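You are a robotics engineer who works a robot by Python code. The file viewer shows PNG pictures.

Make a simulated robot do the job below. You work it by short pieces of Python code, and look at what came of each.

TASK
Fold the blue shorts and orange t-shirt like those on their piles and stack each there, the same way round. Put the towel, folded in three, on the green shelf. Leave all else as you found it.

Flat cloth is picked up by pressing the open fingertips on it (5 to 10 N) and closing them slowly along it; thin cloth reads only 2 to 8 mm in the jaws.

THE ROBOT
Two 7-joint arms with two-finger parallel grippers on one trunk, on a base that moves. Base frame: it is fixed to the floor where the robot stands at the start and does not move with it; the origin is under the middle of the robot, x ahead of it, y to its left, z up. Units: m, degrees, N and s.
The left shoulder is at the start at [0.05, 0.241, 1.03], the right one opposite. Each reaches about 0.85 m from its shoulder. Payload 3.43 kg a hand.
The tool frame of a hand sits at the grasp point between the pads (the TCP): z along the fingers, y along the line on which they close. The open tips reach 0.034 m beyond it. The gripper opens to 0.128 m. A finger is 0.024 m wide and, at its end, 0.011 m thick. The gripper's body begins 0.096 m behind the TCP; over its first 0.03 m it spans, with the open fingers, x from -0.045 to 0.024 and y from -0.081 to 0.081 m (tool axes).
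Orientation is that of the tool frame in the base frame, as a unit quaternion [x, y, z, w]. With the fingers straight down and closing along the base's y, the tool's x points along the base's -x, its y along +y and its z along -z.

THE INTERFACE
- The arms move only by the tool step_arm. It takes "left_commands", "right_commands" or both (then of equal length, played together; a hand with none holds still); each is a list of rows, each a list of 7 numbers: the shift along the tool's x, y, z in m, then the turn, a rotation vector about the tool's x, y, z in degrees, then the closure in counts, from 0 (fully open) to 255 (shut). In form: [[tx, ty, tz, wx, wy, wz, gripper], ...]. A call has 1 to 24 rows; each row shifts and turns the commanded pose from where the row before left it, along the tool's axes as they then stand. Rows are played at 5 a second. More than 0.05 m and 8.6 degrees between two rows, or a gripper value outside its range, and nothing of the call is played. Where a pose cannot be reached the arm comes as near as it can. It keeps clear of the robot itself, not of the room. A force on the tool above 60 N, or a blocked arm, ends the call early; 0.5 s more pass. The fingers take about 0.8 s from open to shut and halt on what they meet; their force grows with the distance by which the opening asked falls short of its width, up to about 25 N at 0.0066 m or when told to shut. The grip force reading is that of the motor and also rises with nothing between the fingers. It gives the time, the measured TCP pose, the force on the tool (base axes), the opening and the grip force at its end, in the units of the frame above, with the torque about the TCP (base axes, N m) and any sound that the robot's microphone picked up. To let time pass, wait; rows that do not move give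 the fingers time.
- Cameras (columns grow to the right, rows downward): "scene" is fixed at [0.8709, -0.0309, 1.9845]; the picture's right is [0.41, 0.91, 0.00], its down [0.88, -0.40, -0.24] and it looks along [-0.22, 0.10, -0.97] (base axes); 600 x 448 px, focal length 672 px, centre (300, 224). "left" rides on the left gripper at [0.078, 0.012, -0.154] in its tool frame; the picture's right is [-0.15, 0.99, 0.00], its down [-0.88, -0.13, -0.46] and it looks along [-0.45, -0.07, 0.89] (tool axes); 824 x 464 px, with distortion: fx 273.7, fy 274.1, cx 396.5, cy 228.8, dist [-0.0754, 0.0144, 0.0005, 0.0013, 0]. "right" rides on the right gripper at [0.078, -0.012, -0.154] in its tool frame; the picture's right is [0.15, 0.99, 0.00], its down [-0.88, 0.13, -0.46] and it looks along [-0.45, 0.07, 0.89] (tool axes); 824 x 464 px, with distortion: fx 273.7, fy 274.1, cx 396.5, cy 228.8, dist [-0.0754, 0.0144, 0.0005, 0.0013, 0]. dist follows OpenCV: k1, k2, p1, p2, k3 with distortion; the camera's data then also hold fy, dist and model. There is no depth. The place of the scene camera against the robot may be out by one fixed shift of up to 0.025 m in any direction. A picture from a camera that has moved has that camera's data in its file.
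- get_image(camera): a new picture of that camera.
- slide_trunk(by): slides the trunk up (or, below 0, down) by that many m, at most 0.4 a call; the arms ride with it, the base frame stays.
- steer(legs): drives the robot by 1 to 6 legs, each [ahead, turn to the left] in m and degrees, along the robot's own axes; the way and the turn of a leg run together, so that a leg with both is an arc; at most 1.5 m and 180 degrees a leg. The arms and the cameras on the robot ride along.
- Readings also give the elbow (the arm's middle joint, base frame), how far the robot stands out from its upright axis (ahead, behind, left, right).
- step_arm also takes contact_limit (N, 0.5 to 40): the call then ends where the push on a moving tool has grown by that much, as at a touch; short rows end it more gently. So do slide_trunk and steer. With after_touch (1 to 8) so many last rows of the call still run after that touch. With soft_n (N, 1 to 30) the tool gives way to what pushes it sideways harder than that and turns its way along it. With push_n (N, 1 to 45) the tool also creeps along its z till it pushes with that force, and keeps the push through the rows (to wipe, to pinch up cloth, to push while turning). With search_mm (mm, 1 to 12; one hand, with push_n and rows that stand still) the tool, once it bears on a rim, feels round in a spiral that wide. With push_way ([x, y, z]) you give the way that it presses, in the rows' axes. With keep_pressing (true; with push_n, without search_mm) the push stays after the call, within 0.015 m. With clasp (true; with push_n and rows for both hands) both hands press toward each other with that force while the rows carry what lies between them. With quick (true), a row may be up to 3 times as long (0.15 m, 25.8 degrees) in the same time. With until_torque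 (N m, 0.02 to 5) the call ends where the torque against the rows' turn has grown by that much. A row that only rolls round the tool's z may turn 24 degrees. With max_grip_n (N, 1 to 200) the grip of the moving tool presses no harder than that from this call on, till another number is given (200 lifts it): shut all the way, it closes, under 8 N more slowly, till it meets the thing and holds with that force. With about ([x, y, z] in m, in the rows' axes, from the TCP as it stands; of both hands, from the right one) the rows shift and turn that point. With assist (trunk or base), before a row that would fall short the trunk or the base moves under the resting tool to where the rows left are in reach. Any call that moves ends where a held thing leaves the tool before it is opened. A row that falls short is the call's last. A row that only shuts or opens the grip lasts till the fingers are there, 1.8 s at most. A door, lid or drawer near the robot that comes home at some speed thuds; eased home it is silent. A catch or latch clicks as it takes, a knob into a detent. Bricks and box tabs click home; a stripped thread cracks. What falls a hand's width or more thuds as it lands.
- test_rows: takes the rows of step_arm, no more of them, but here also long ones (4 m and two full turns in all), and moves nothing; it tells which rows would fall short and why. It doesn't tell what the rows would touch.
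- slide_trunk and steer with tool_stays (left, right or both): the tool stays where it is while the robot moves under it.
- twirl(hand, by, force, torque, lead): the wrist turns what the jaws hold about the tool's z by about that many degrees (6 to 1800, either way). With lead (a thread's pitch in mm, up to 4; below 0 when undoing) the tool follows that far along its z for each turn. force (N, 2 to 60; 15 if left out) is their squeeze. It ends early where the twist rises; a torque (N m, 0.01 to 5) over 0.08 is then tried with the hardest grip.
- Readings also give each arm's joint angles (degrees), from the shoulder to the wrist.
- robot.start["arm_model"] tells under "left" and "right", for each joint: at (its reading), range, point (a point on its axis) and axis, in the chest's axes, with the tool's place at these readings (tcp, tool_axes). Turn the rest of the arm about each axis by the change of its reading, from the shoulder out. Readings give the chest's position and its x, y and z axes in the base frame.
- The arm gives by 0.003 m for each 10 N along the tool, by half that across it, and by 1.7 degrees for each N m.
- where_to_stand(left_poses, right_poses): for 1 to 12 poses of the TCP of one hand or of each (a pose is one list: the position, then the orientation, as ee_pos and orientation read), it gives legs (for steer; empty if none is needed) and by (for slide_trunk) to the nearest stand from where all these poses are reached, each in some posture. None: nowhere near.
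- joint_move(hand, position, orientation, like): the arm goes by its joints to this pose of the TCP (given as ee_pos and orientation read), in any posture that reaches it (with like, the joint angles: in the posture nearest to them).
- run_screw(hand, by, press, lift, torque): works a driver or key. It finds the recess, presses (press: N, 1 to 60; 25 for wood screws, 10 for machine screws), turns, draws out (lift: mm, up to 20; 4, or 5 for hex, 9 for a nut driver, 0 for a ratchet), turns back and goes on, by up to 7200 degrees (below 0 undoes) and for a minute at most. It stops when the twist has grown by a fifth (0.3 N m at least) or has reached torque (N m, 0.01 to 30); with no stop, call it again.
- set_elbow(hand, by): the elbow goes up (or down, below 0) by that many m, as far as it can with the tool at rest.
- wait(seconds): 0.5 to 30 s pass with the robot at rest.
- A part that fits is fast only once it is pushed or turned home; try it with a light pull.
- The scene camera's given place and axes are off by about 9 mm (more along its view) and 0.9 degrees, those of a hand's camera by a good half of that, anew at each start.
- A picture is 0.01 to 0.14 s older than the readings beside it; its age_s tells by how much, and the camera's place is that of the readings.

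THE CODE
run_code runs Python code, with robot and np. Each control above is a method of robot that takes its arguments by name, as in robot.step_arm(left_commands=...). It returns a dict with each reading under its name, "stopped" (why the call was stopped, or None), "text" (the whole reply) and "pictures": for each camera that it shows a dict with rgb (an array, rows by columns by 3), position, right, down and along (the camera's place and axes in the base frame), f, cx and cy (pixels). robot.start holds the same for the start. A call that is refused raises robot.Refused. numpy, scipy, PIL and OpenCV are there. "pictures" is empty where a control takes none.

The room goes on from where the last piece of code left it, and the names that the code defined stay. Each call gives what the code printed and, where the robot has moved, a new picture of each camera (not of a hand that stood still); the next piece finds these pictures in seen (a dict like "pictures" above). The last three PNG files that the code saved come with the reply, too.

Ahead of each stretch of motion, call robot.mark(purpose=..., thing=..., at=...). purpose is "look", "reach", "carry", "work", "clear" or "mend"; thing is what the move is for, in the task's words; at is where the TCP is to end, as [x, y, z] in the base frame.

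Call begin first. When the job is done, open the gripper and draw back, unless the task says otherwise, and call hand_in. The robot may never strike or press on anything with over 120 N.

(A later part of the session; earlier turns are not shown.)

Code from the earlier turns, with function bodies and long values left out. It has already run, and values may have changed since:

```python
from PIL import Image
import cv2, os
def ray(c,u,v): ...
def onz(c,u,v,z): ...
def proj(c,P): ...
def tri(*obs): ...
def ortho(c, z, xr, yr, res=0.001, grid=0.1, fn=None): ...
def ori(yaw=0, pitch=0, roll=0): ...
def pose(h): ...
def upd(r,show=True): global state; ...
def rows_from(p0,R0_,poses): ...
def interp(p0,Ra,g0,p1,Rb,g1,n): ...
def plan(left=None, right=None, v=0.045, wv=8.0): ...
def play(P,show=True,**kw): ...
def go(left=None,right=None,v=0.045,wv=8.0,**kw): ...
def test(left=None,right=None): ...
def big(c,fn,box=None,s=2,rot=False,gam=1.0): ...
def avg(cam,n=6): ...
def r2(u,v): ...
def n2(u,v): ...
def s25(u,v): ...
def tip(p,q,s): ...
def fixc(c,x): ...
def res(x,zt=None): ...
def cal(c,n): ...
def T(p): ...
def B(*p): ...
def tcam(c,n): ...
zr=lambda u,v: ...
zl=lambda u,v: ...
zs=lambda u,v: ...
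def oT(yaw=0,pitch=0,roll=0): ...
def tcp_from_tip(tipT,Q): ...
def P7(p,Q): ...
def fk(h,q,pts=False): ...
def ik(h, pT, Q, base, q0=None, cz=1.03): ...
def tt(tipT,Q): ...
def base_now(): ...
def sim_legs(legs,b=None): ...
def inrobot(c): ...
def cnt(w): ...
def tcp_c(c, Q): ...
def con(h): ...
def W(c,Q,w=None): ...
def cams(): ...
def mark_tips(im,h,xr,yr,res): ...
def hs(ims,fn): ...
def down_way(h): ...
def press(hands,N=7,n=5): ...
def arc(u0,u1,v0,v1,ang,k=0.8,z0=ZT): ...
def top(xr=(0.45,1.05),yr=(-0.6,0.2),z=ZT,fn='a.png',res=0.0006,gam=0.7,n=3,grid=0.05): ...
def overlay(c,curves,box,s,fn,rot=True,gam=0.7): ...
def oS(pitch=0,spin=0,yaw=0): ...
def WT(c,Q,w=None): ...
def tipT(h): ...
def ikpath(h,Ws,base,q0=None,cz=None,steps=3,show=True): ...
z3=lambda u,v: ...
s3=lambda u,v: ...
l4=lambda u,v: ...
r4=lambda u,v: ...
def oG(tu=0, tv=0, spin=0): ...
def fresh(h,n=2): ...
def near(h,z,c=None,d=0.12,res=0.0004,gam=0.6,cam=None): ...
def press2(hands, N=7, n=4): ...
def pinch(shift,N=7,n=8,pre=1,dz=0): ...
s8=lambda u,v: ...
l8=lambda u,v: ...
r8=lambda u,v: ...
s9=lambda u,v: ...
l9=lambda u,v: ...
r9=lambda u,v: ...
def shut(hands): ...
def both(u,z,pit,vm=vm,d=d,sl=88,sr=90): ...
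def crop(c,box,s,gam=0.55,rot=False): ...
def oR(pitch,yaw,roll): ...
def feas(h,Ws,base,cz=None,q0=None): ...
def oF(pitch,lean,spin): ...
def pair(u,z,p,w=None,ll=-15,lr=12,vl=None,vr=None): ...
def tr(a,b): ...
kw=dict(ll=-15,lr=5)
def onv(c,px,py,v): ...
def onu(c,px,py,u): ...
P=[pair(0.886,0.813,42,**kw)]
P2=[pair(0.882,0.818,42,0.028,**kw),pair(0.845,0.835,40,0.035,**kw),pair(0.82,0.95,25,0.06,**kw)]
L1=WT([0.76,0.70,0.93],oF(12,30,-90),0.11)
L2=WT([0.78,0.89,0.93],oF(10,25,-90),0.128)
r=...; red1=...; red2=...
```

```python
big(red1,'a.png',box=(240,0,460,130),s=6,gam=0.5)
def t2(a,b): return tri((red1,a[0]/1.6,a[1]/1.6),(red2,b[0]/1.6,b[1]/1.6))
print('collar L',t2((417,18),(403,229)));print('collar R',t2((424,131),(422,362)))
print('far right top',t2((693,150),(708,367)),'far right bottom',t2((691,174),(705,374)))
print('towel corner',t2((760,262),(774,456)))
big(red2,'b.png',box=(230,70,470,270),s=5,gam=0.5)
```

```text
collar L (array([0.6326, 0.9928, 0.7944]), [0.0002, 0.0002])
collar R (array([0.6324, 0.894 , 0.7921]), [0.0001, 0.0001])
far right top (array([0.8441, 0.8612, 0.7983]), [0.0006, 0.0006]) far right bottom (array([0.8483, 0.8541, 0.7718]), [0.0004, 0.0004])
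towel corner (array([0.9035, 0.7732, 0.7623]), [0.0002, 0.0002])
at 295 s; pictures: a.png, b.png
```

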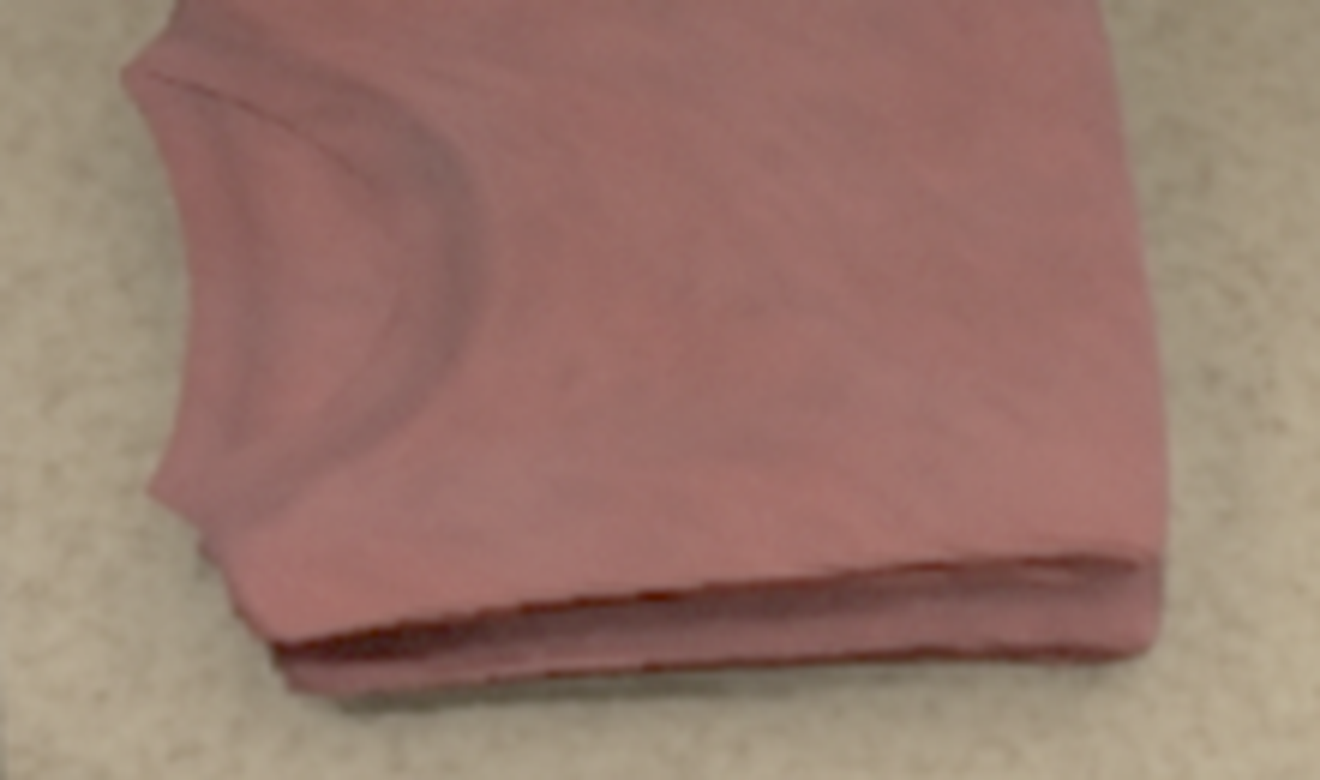

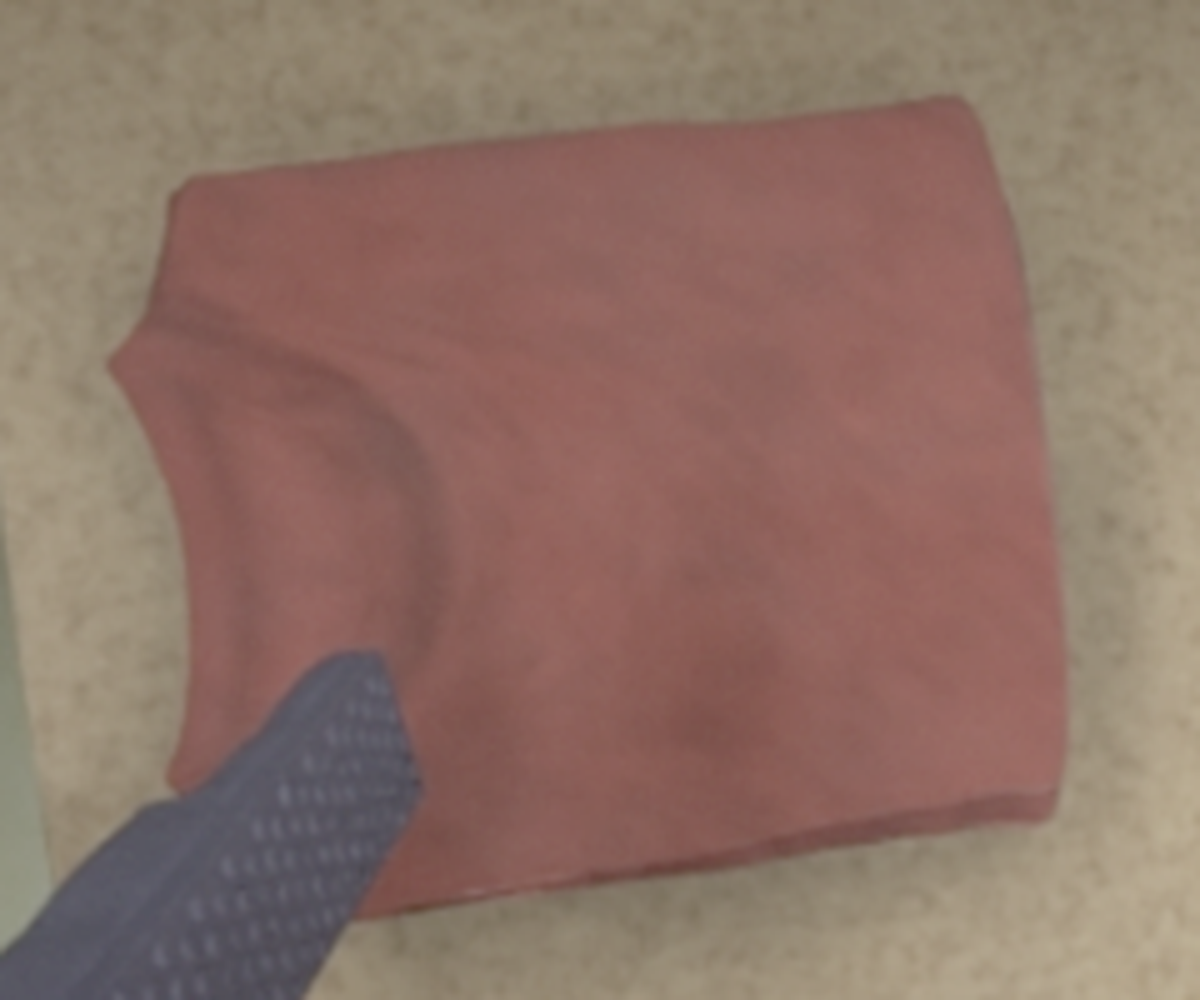

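```python
Qv=oS(68,0,42)
L1=WT([0.70,0.88,0.92],oS(40,-35,35),0.128);L2=WT([0.685,0.875,0.835],Qv,0.128)
r=test([L1,L2])
print(T(L2[0]+Qv.apply([0.078,0.012,-0.154])))
if 'every row is in reach' in r['text']:
    robot.mark(purpose='look',thing='t-shirt pile',at=list(map(float,L2[0])))
    r=go([L1,L2]);red3=fresh('left',12)
    big(red3,'a.png',s=1.6,gam=0.55,rot=True)
```

```text
every row is in reach
[0.52571826 0.74772967 0.8331057 ]
t 299.2 stopped None
  left [0.5517, 0.9278, 0.8474] [-0.346, 0.753, 0.231, 0.51] F [0.4, -1.7, -2.0] w 0.1278 gf 0.1
  right [0.7751, 0.3009, 0.9801] [0.737, -0.639, 0.11, -0.192] F [-2.0, 1.2, -0.4] w 0.0602 gf 0.1
at 299 s; pictures: scene, left, a.png
```

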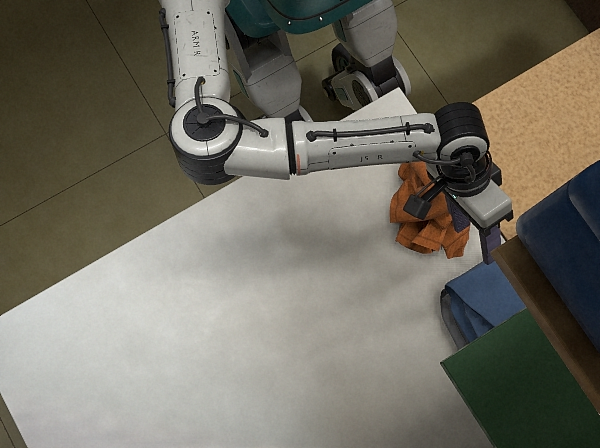

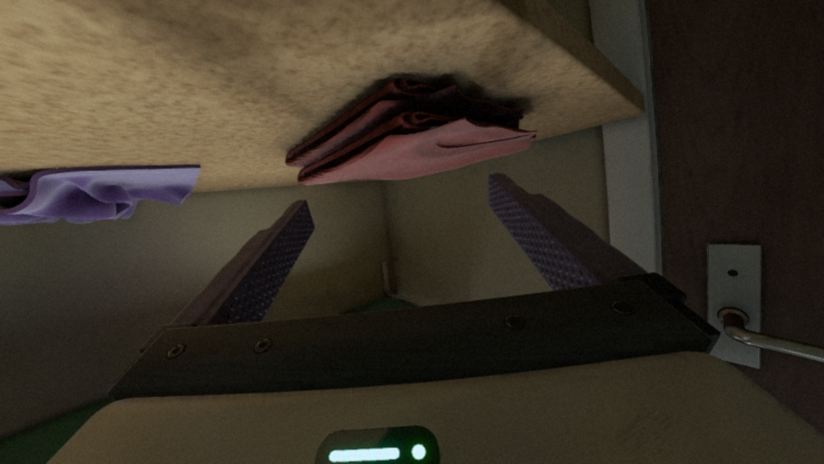

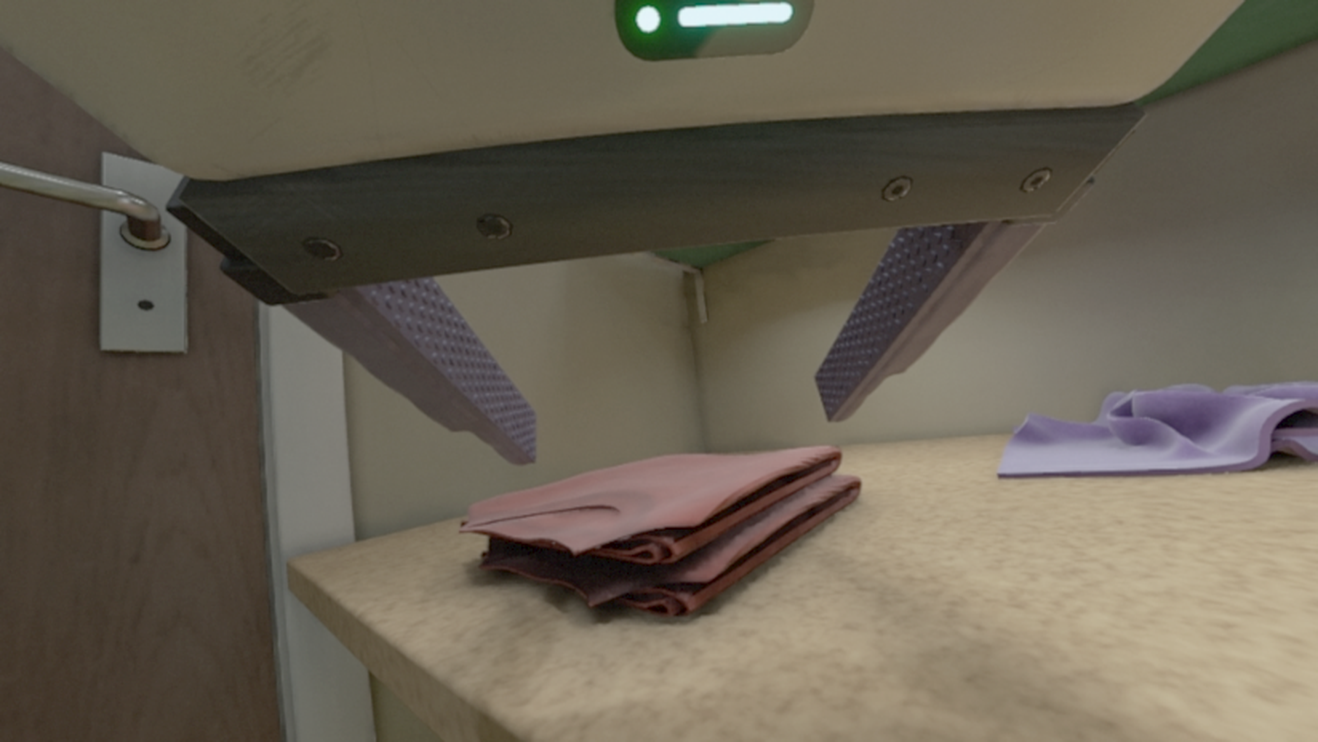

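```python
red3=fresh('left',30)
big(red3,'a.png',box=(275,60,545,195),s=5,gam=0.42,rot=True)
big(red3,'b.png',box=(365,65,485,140),s=11,gam=0.38,rot=True)
```

```text
at 299 s; pictures: a.png, b.png
```

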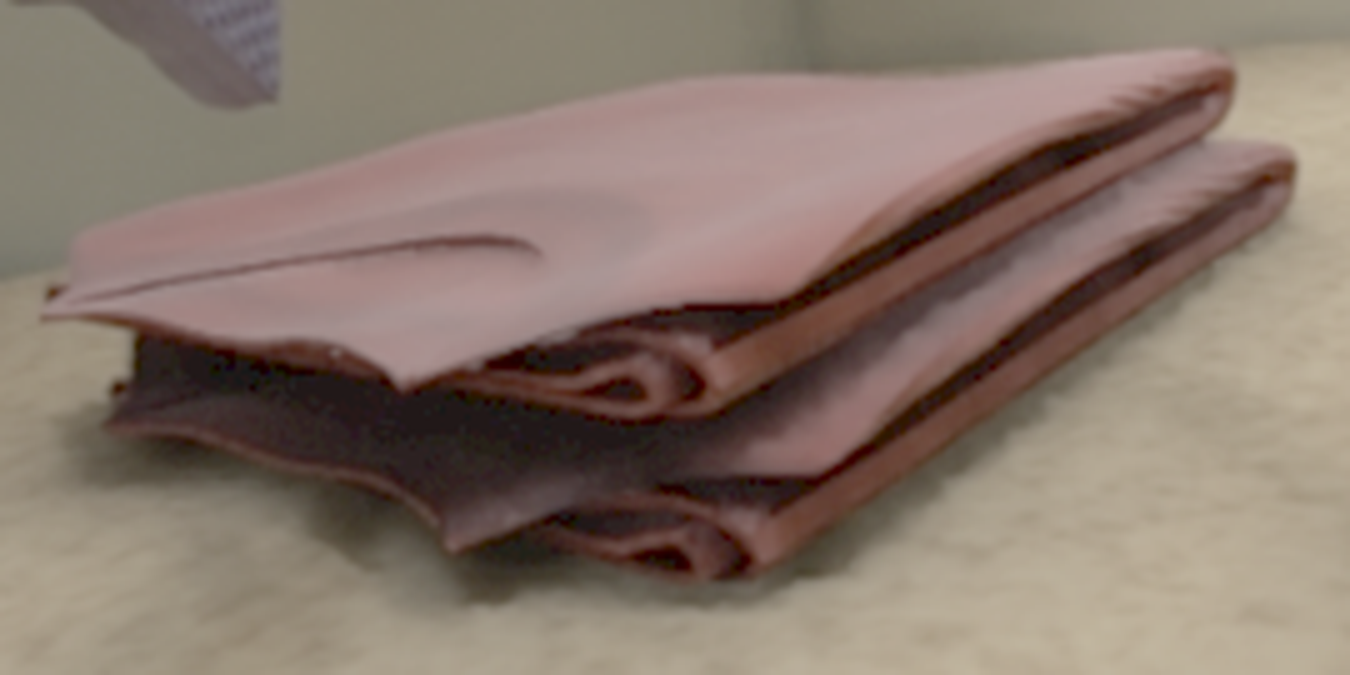

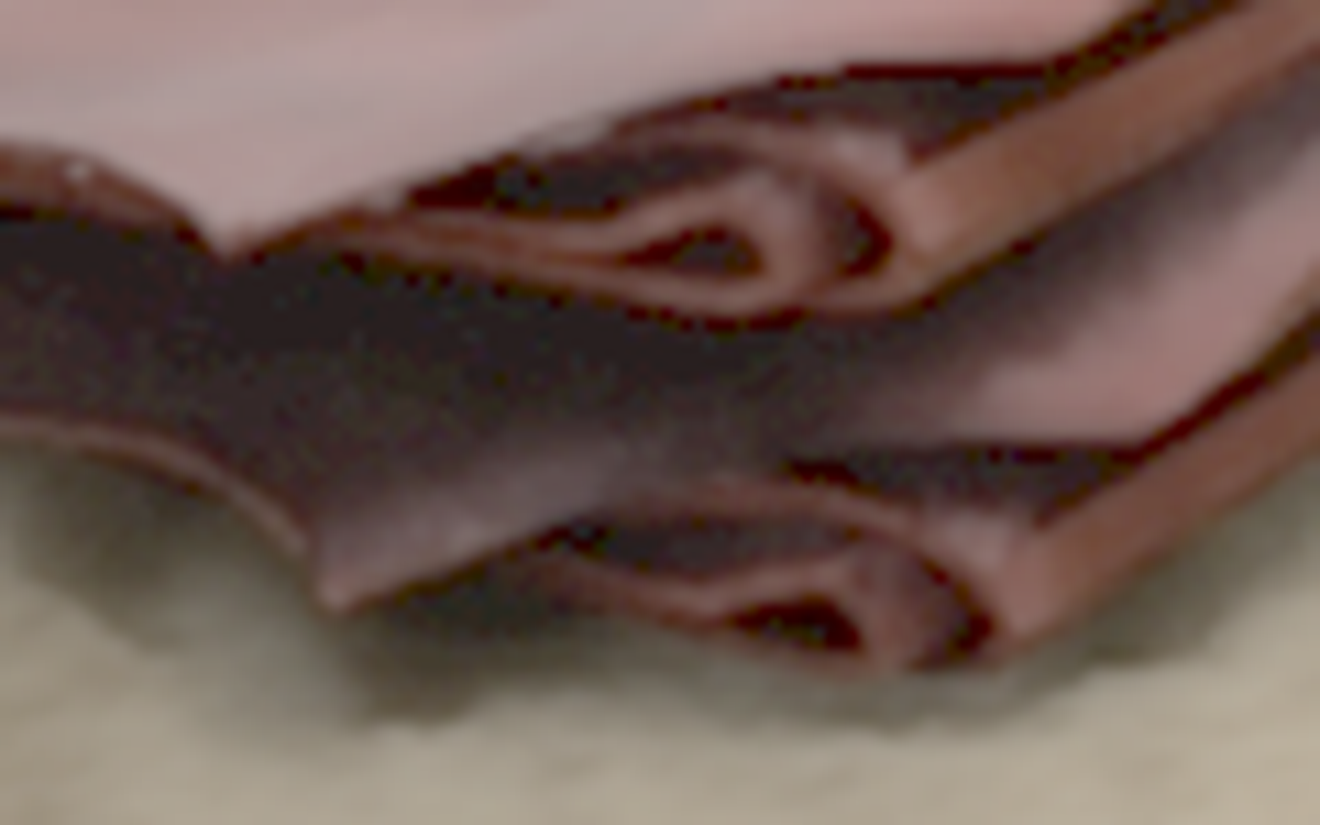

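```python
o1=fresh('right',10)
big(o1,'a.png',box=(430,105,640,320),s=5,gam=0.7)
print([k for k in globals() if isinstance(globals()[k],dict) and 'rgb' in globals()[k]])
s0=robot.start['pictures']['scene']
big(s0,'b.png',box=(370,110,500,275),s=6.5,gam=0.7)
```

```text
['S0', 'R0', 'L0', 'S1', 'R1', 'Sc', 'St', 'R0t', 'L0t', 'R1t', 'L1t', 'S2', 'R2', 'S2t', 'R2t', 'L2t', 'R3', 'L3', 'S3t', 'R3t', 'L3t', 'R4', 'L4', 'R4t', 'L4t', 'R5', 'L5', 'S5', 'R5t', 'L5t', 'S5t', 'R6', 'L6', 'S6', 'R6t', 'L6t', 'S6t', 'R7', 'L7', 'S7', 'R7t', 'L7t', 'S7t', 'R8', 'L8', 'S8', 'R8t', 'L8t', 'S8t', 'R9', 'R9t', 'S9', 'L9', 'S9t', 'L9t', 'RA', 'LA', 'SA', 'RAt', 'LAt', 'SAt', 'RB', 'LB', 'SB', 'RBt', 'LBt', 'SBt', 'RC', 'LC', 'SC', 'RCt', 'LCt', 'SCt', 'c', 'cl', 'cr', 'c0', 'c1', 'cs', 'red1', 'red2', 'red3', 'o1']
at 299 s; pictures: a.png, b.png
```

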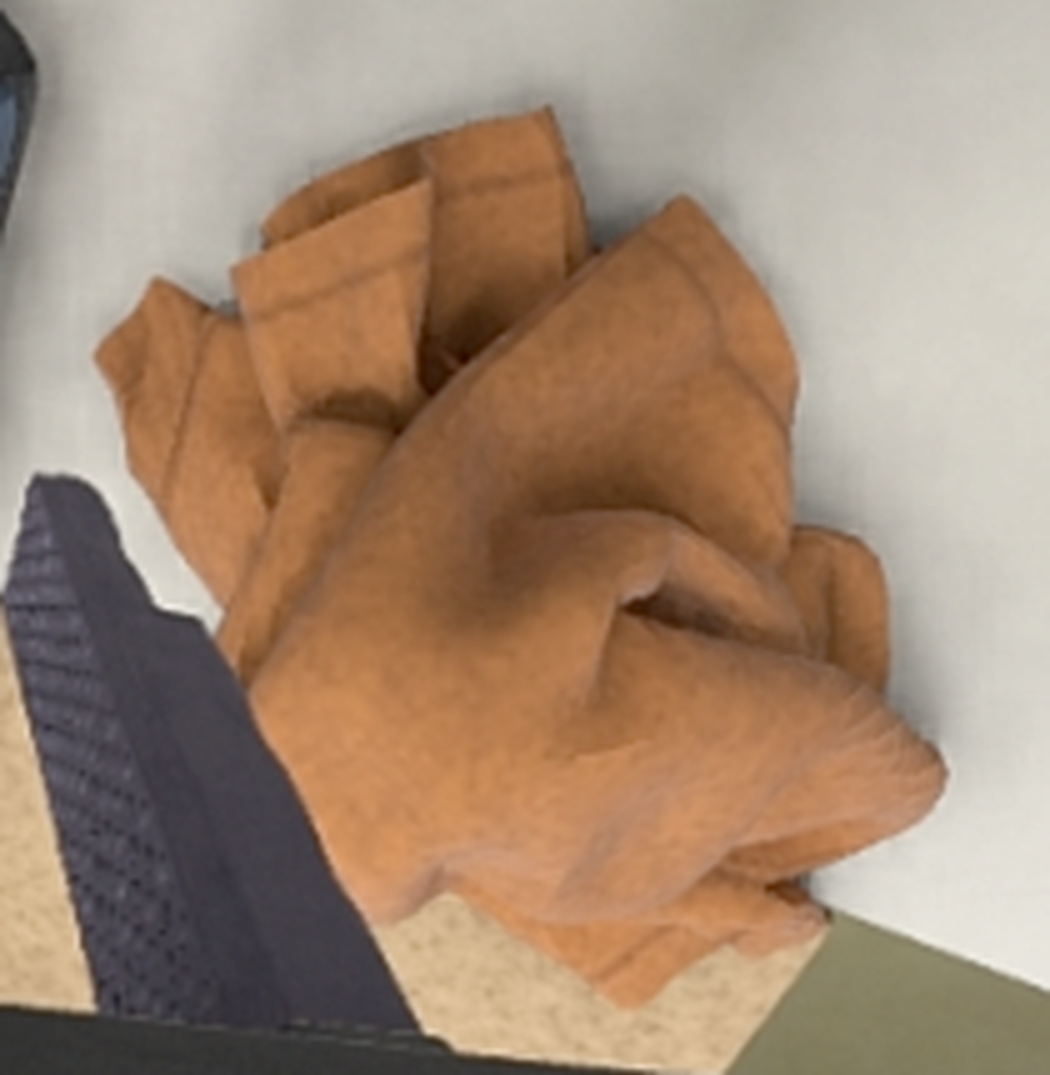

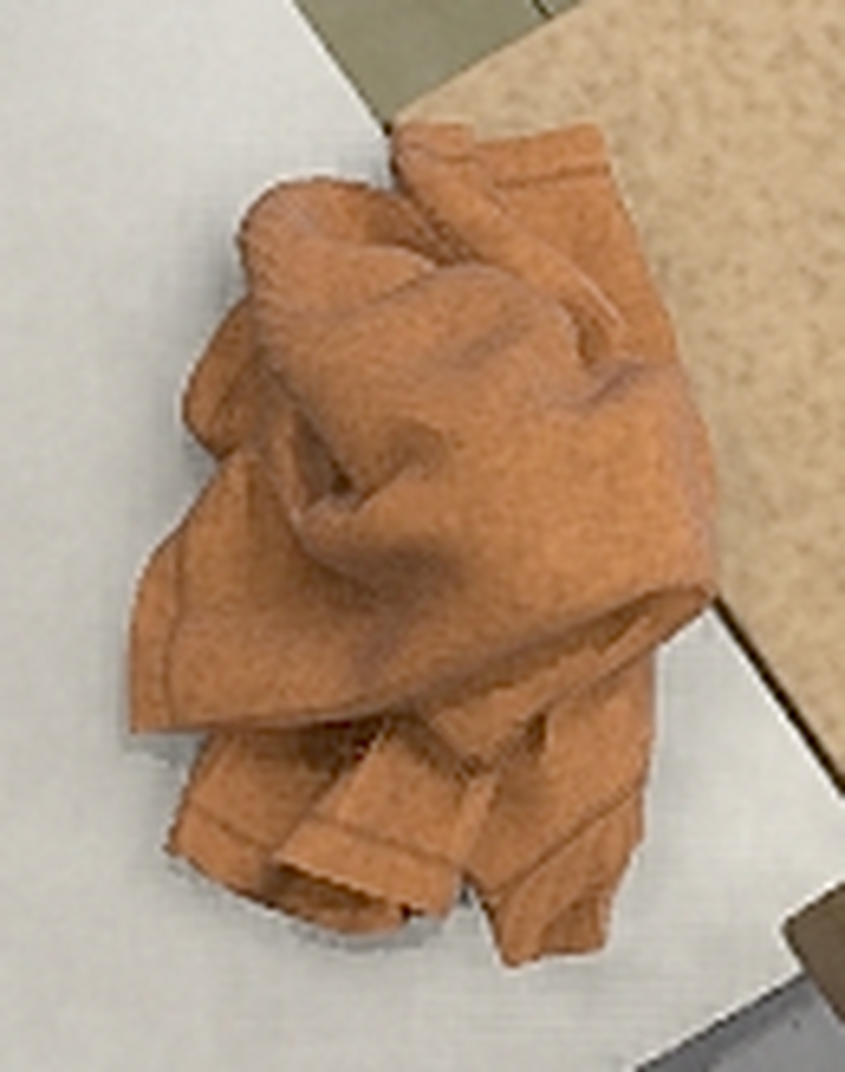

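```python
L1=WT([0.66,0.70,0.92],oS(45,0,15),0.10);L2=WT([0.655,0.335,0.885],oS(25,0,-10),0.10)
R1=WT([0.78,0.16,0.92],oF(15,15,90),0.10);R2=WT([0.735,0.16,0.875],oF(8,28,90),0.11)
r=test([L1,L2],[R1,R2])
if 'every row is in reach' in r['text']:
    robot.mark(purpose='reach',thing='orange t-shirt: hem corners',at=list(map(float,L2[0])))
    r=go([L1,L2],[R1,R2]);oL=fresh('left',12);oR_=fresh('right',12)
    big(oL,'a.png',s=1.7,gam=0.6,rot=True);big(oR_,'b.png',s=1.7,gam=0.7)
```

```text
left hand would fall short: row 2 (row 2: joint 4 at its end (1 is at the shoulder); short by 0.325 m and 29.0 degrees; another posture of the arm reaches the last pose; with assist the robot looks for a place from which the rows are in reach)
at 299 s; pictures: scene
```

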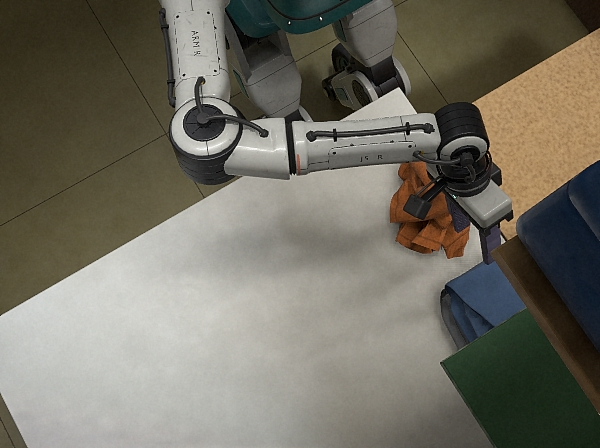

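```python
L1=WT([0.76,0.62,0.91],oS(35,0,15),0.10);L2=WT([0.665,0.335,0.885],oS(22,0,-10),0.10)
r=test([L1,L2],[R1,R2])
if 'every row is in reach' in r['text']:
    robot.mark(purpose='reach',thing='orange t-shirt: hem corners',at=list(map(float,L2[0])))
    r=go([L1,L2],[R1,R2]);oL=fresh('left',12);oR_=fresh('right',12)
    big(oL,'a.png',s=1.7,gam=0.6,rot=True);big(oR_,'b.png',s=1.7,gam=0.7)
```

```text
every row is in reach
t 302.8 stopped None
  left [0.6083, 0.4144, 0.9159] [0.024, 0.982, -0.005, 0.189] F [-0.9, 0.5, -0.6] w 0.1 gf 0.1
  right [0.7079, 0.2319, 0.9052] [0.737, -0.629, -0.136, -0.208] F [0.5, -1.8, -1.5] w 0.1088 gf 0.1
at 303 s; pictures: scene, right, left, a.png, b.png
```

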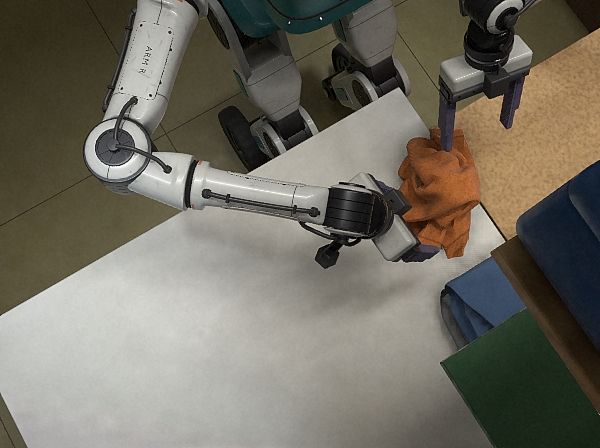

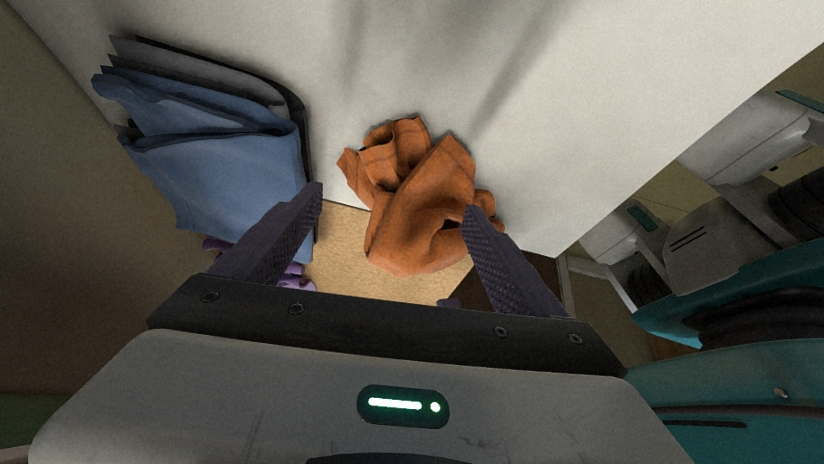

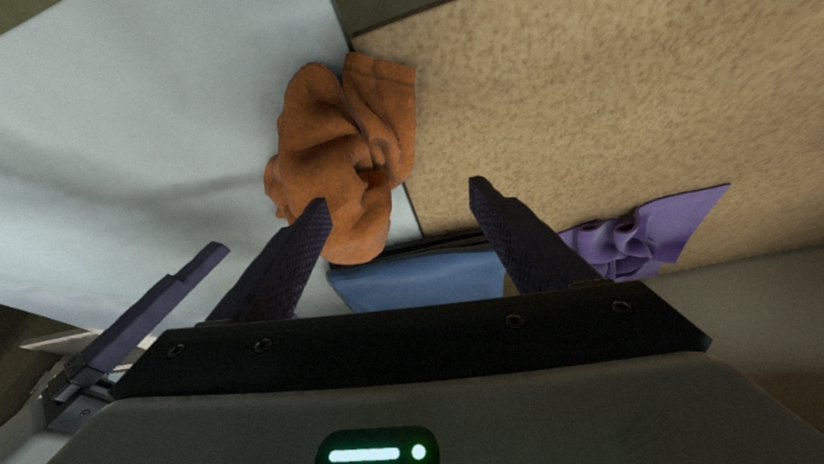

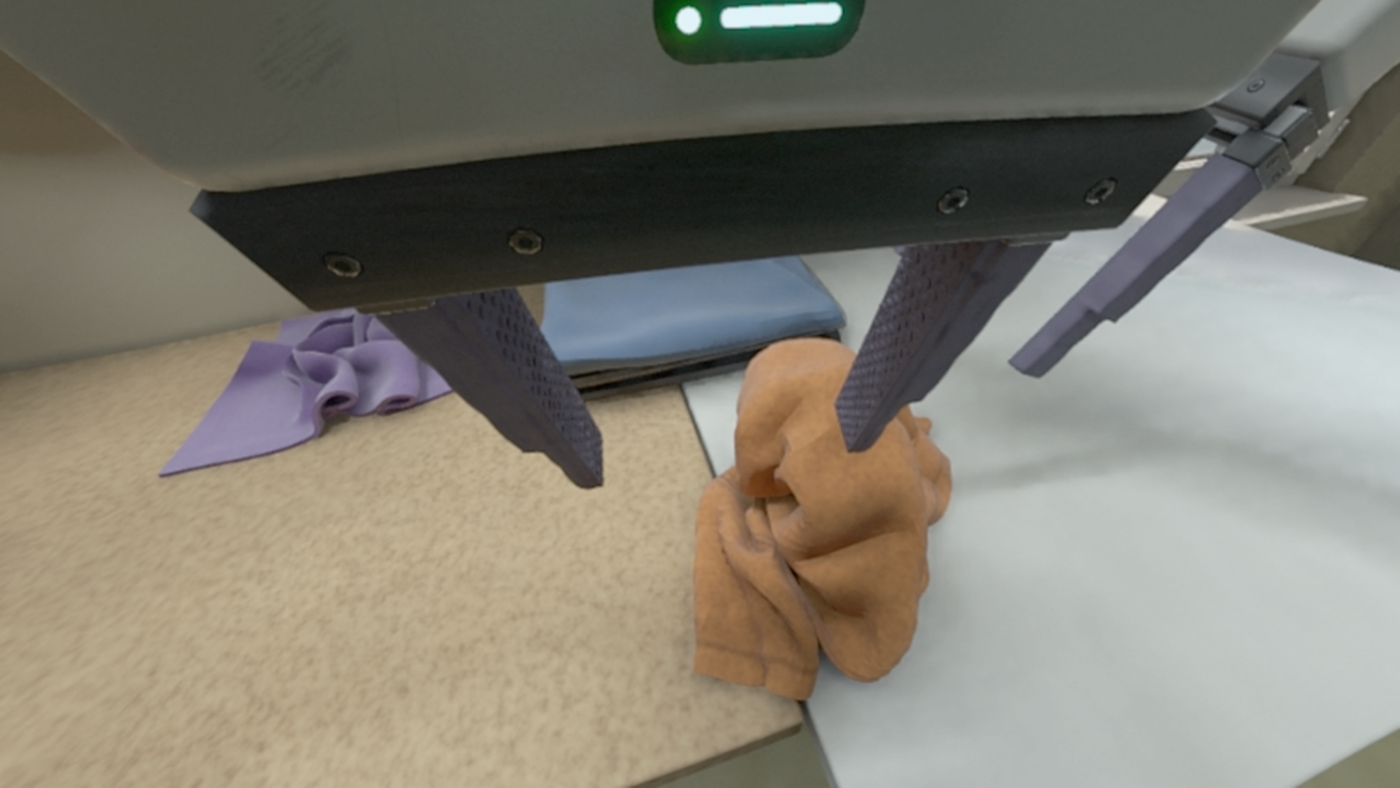

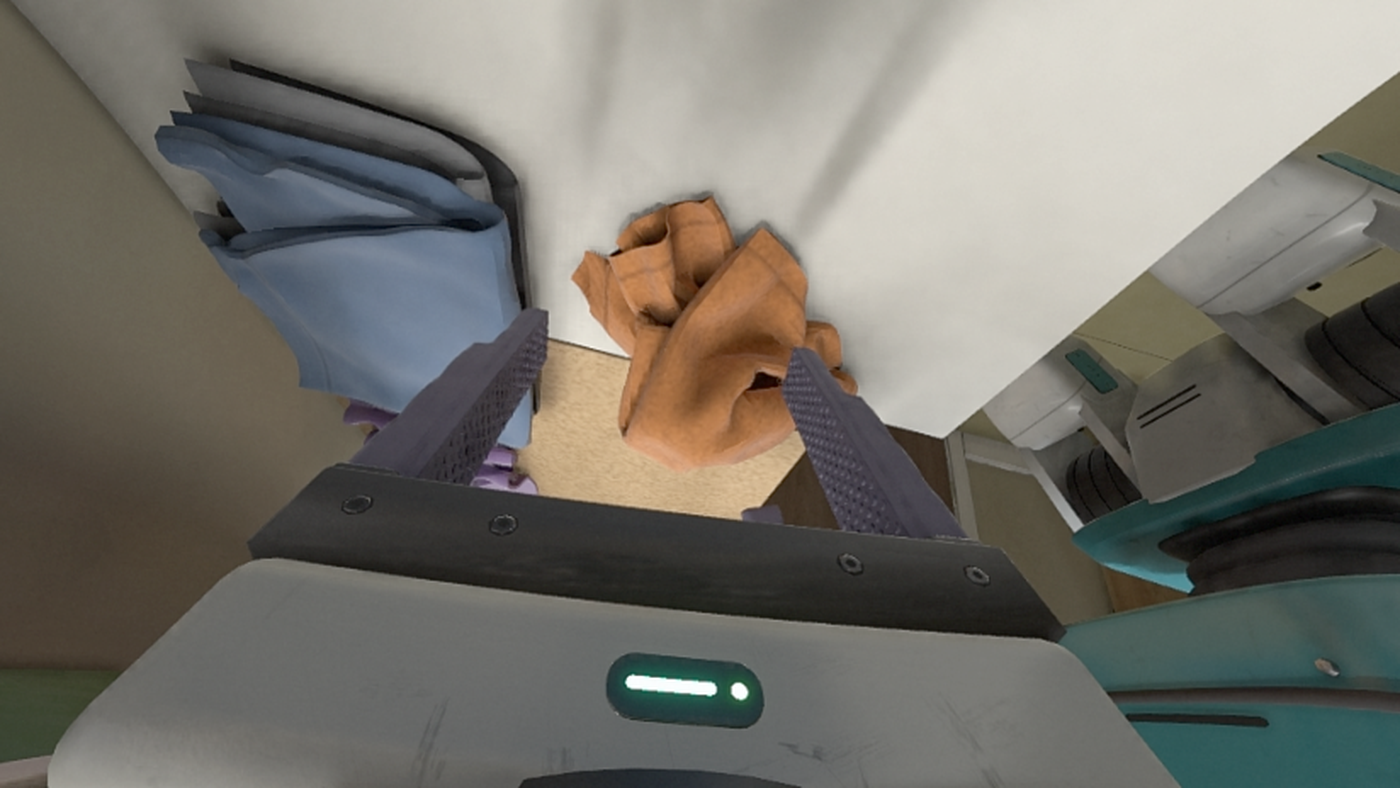

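```python
def enh(c,fn,box,s=6,rot=False):
    a=c['rgb'][box[1]:box[3],box[0]:box[2]].astype(np.float32)
    g=a[...,0]*0.7+a[...,1]*0.3
    g=cv2.resize(g,None,fx=s,fy=s,interpolation=cv2.INTER_CUBIC)
    lg=np.log(np.maximum(g,1)+8);bl=cv2.GaussianBlur(lg,(0,0),s*7)
    o=np.clip(150+(lg-bl)*260+(bl-bl.mean())*50,0,255).astype(np.uint8)
    im=Image.fromarray(o)
    if rot: im=im.rotate(180)
    im.save(fn)
enh(oL,'a.png',(250,40,430,275),5,True);enh(oR_,'b.png',(325,100,515,285),6)
```

```text
at 303 s; pictures: a.png, b.png
```

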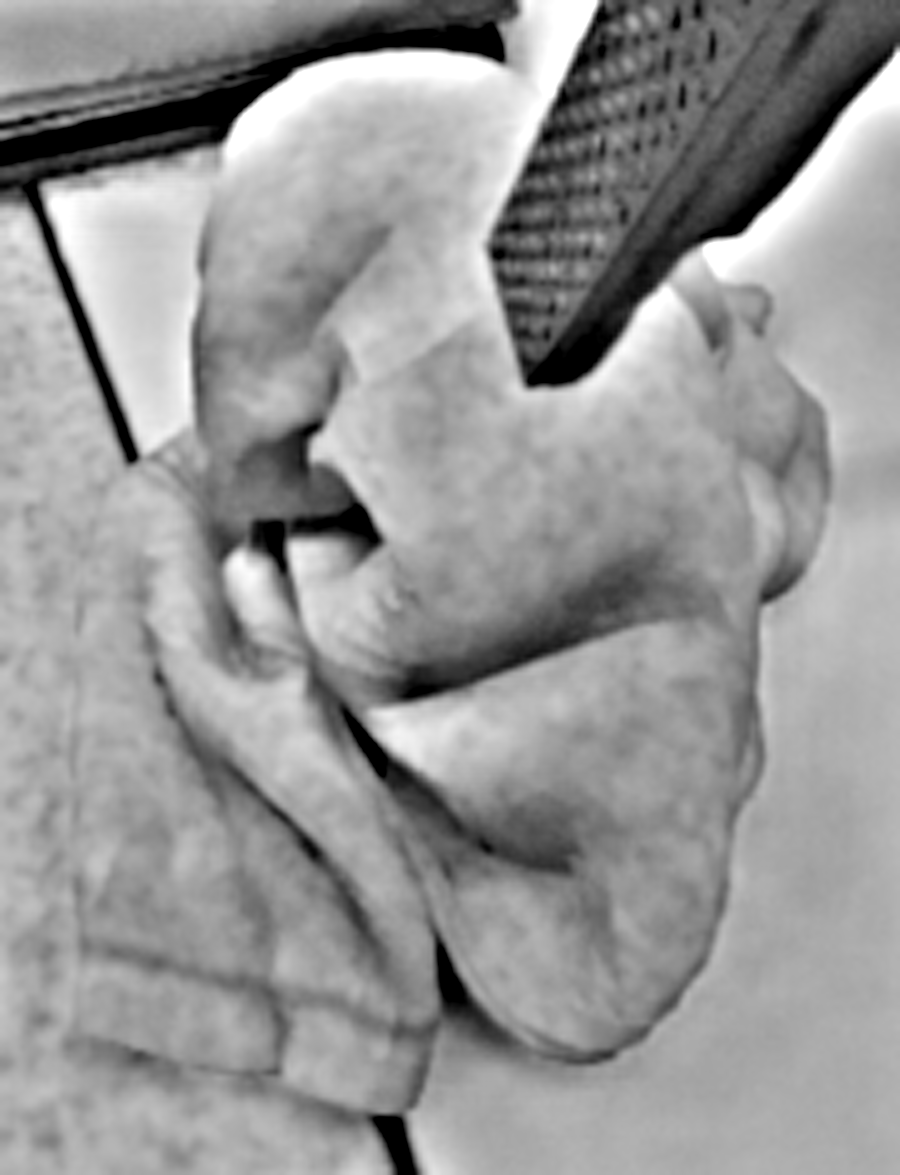

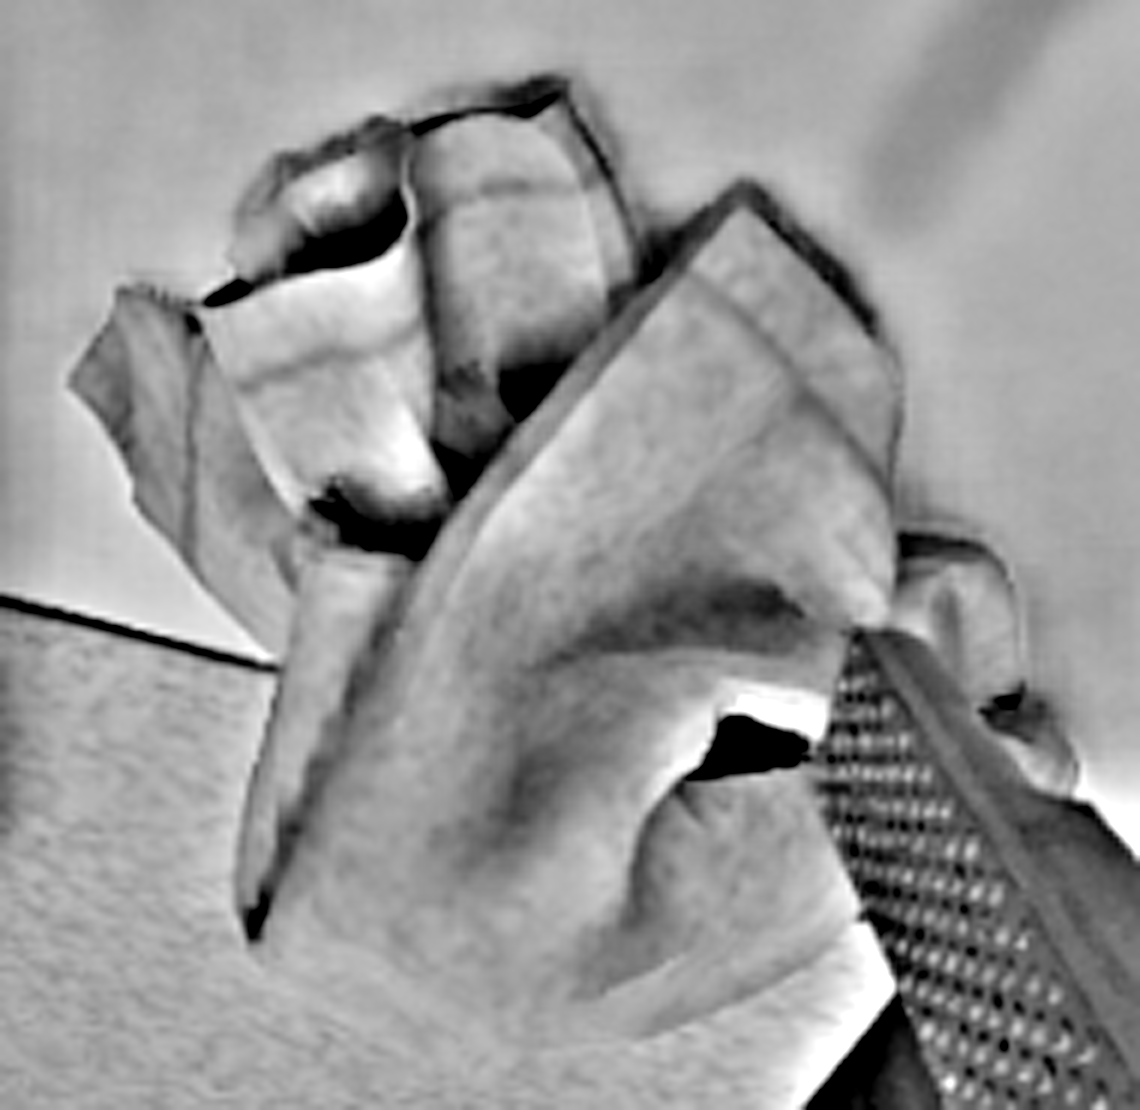

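```python
def p1(x,y): return (o1,430+x/5,105+y/5)
def p2(x,y): return (oR_,325+x/6,100+y/6)
print('a corner',tri(p1(683,196),p2(745,192)))
print('a stitch at seam',tri(p1(657,238),p2(690,268)))
print('a hem bend',tri(p1(797,365),p2(890,350)))
print('a stitch end',tri(p1(790,425),p2(893,480)))
print('seam far',tri(p1(250,695),p2(255,935)))
print('b corner',tri(p1(548,106),p2(563,90)))
print('b upper',tri(p1(232,268),p2(203,303)), tri(p1(430,180),p2(412,240)))
print('c',tri(p1(95,355),p2(68,383)),tri(p1(160,278),p2(120,290)))
print('e',tri(p1(870,545),p2(995,555)))
print('d',onz(oL,430-72/5,275-1040/5,0.765),onz(oL,430-412/5,275-1112/5,0.77))
```

```text
a corner (array([0.6972, 0.1557, 0.76  ]), [0.0001, 0.0001])
a stitch at seam (array([0.7019, 0.1635, 0.774 ]), [0.0015, 0.0015])
a hem bend (array([0.6591, 0.1863, 0.7512]), [0.0018, 0.0018])
a stitch end (array([0.6579, 0.1937, 0.7774]), [0.0011, 0.0011])
seam far (array([0.7482, 0.2556, 0.866 ]), [0.0005, 0.0005])
b corner (array([0.7314, 0.1441, 0.7621]), [0.0002, 0.0002])
b upper (array([0.7877, 0.1966, 0.7729]), [0.0003, 0.0003]) (array([0.7497, 0.1625, 0.7857]), [0.0006, 0.0006])
c (array([0.817 , 0.2306, 0.7665]), [0.0001, 0.0001]) (array([0.8064, 0.2065, 0.7632]), [0.0002, 0.0002])
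e (array([0.6269, 0.2188, 0.7622]), [0.0001, 0.0001])
d [0.62023545 0.36936615 0.765     ] [0.58918414 0.31846202 0.77      ]
at 303 s; pictures: none, as the robot has not moved
```

```python
n_=np.array([0.62,0.78]);h_=np.array([-0.78,0.62])
pc=np.array([0.697,0.156])+0.013*h_+0.009*n_
Qa=oG(0,0,142)
Lw=[WT([0.69,0.42,0.95],oS(25,-20,-10),0.08),WT([0.70,0.46,1.0],oS(30,-30,-10),0.08)]
Rw=[WT([pc[0],pc[1]-0.01,0.86],oG(0,8,130),0.06),WT([pc[0],pc[1],0.80],Qa,0.058)]
r=test(Lw,Rw)
if 'every row is in reach' in r['text']:
    robot.mark(purpose='reach',thing='orange t-shirt: first hem corner',at=list(map(float,B(pc[0],pc[1],0.797))))
    r=go(Lw,Rw)
    r=go(None,[WT([pc[0],pc[1],0.772],Qa)],v=0.01)
    cr=fresh('right',3);big(cr,'a.png',box=(230,40,560,300),s=3.2,gam=0.7)
```

```text
every row is in reach
t 305.1 stopped None
  left [0.6208, 0.5436, 1.03] [0.275, 0.926, 0.063, 0.252] F [-0.7, -0.7, -1.9] w 0.0799 gf 0.3
  right [0.6662, 0.2545, 0.8335] [0.964, -0.266, -0.002, -0.002] F [-0.9, 0.2, -0.4] w 0.0578 gf 0.0
t 306.1 stopped None
  left [0.6211, 0.5431, 1.0302] [0.275, 0.925, 0.062, 0.253] F [-0.6, -0.8, -1.8] w 0.0799 gf 0.0
  right [0.6665, 0.2547, 0.8064] [0.964, -0.266, 0.002, -0.001] F [-0.4, 1.8, 0.6] w 0.0578 gf 0.1
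at 306 s; pictures: scene, right, left, a.png
```

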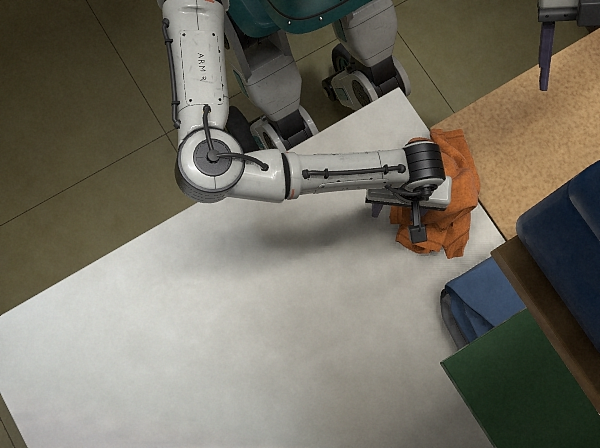

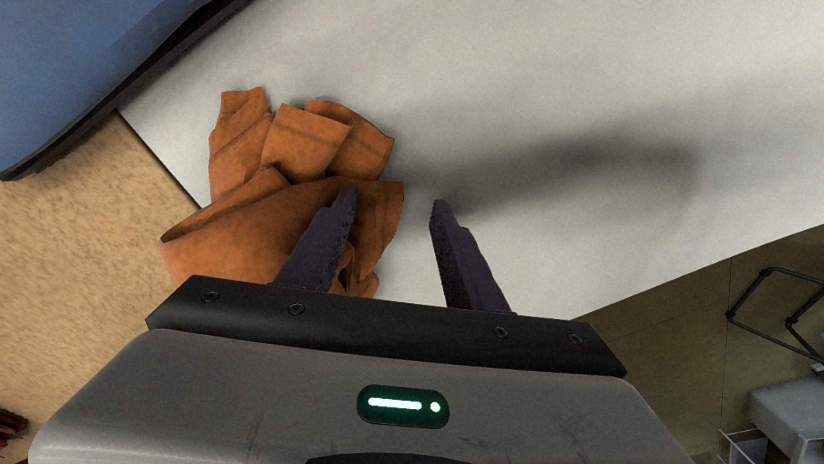

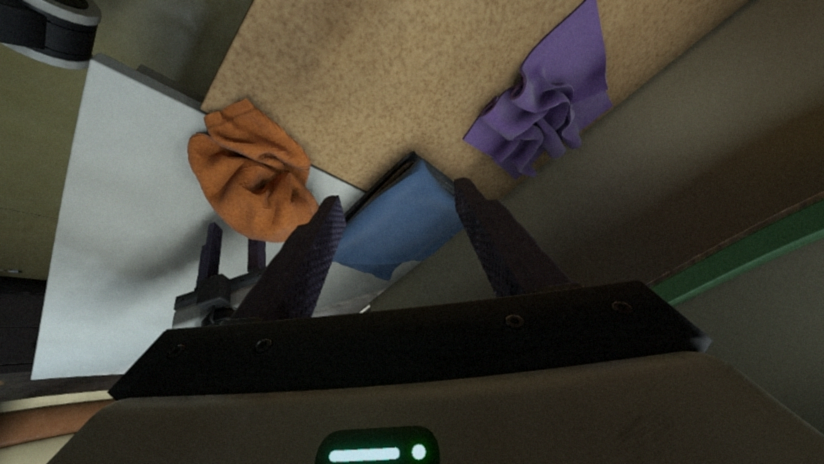

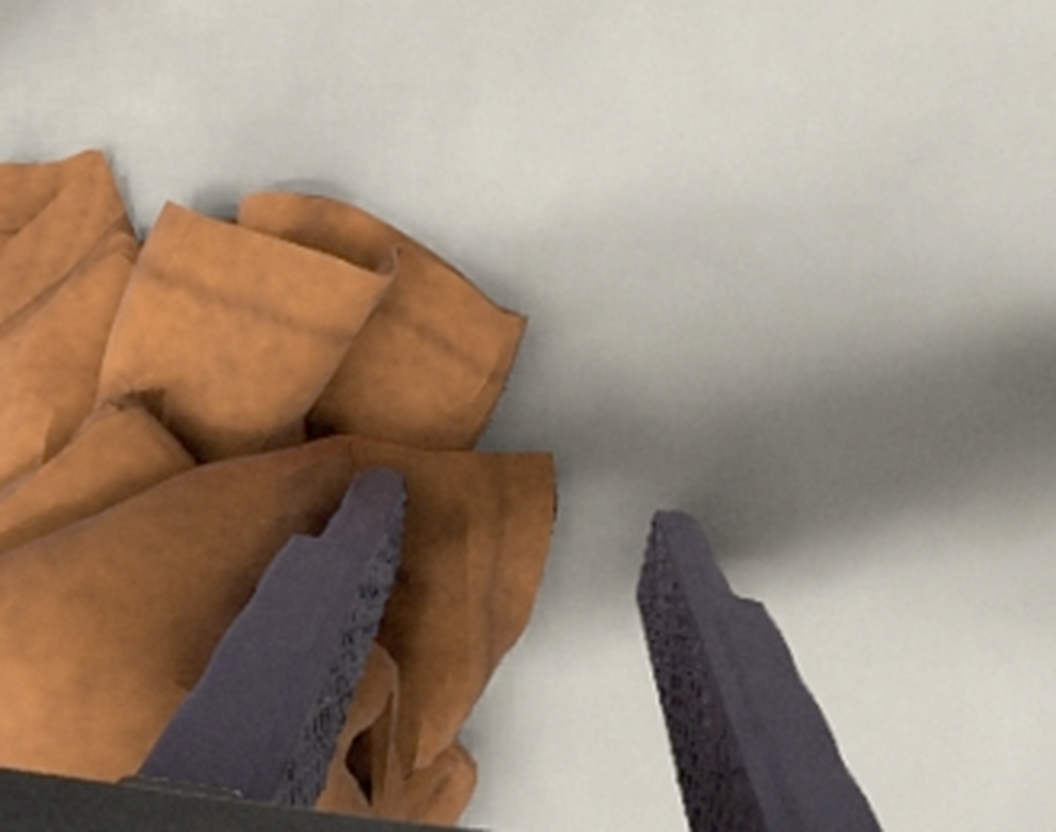

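```python
r=pinch({'right':0.0},N=6,n=7,pre=3)
cr=fresh('right',3);big(cr,'a.png',box=(230,40,560,300),s=3.2,gam=0.7)
```

```text
t 314.4 stopped None
  left [0.6206, 0.5432, 1.0304] [0.275, 0.925, 0.062, 0.253] F [-0.8, -0.8, -1.9] w 0.0799 gf 0.1
  right [0.6664, 0.2548, 0.8001] [0.964, -0.266, 0.004, -0.002] F [0.2, 1.4, 6.4] w 0.0078 gf 6.1
[array([0.6929, 0.1712, 0.7661])]
at 314 s; pictures: scene, right, a.png
```

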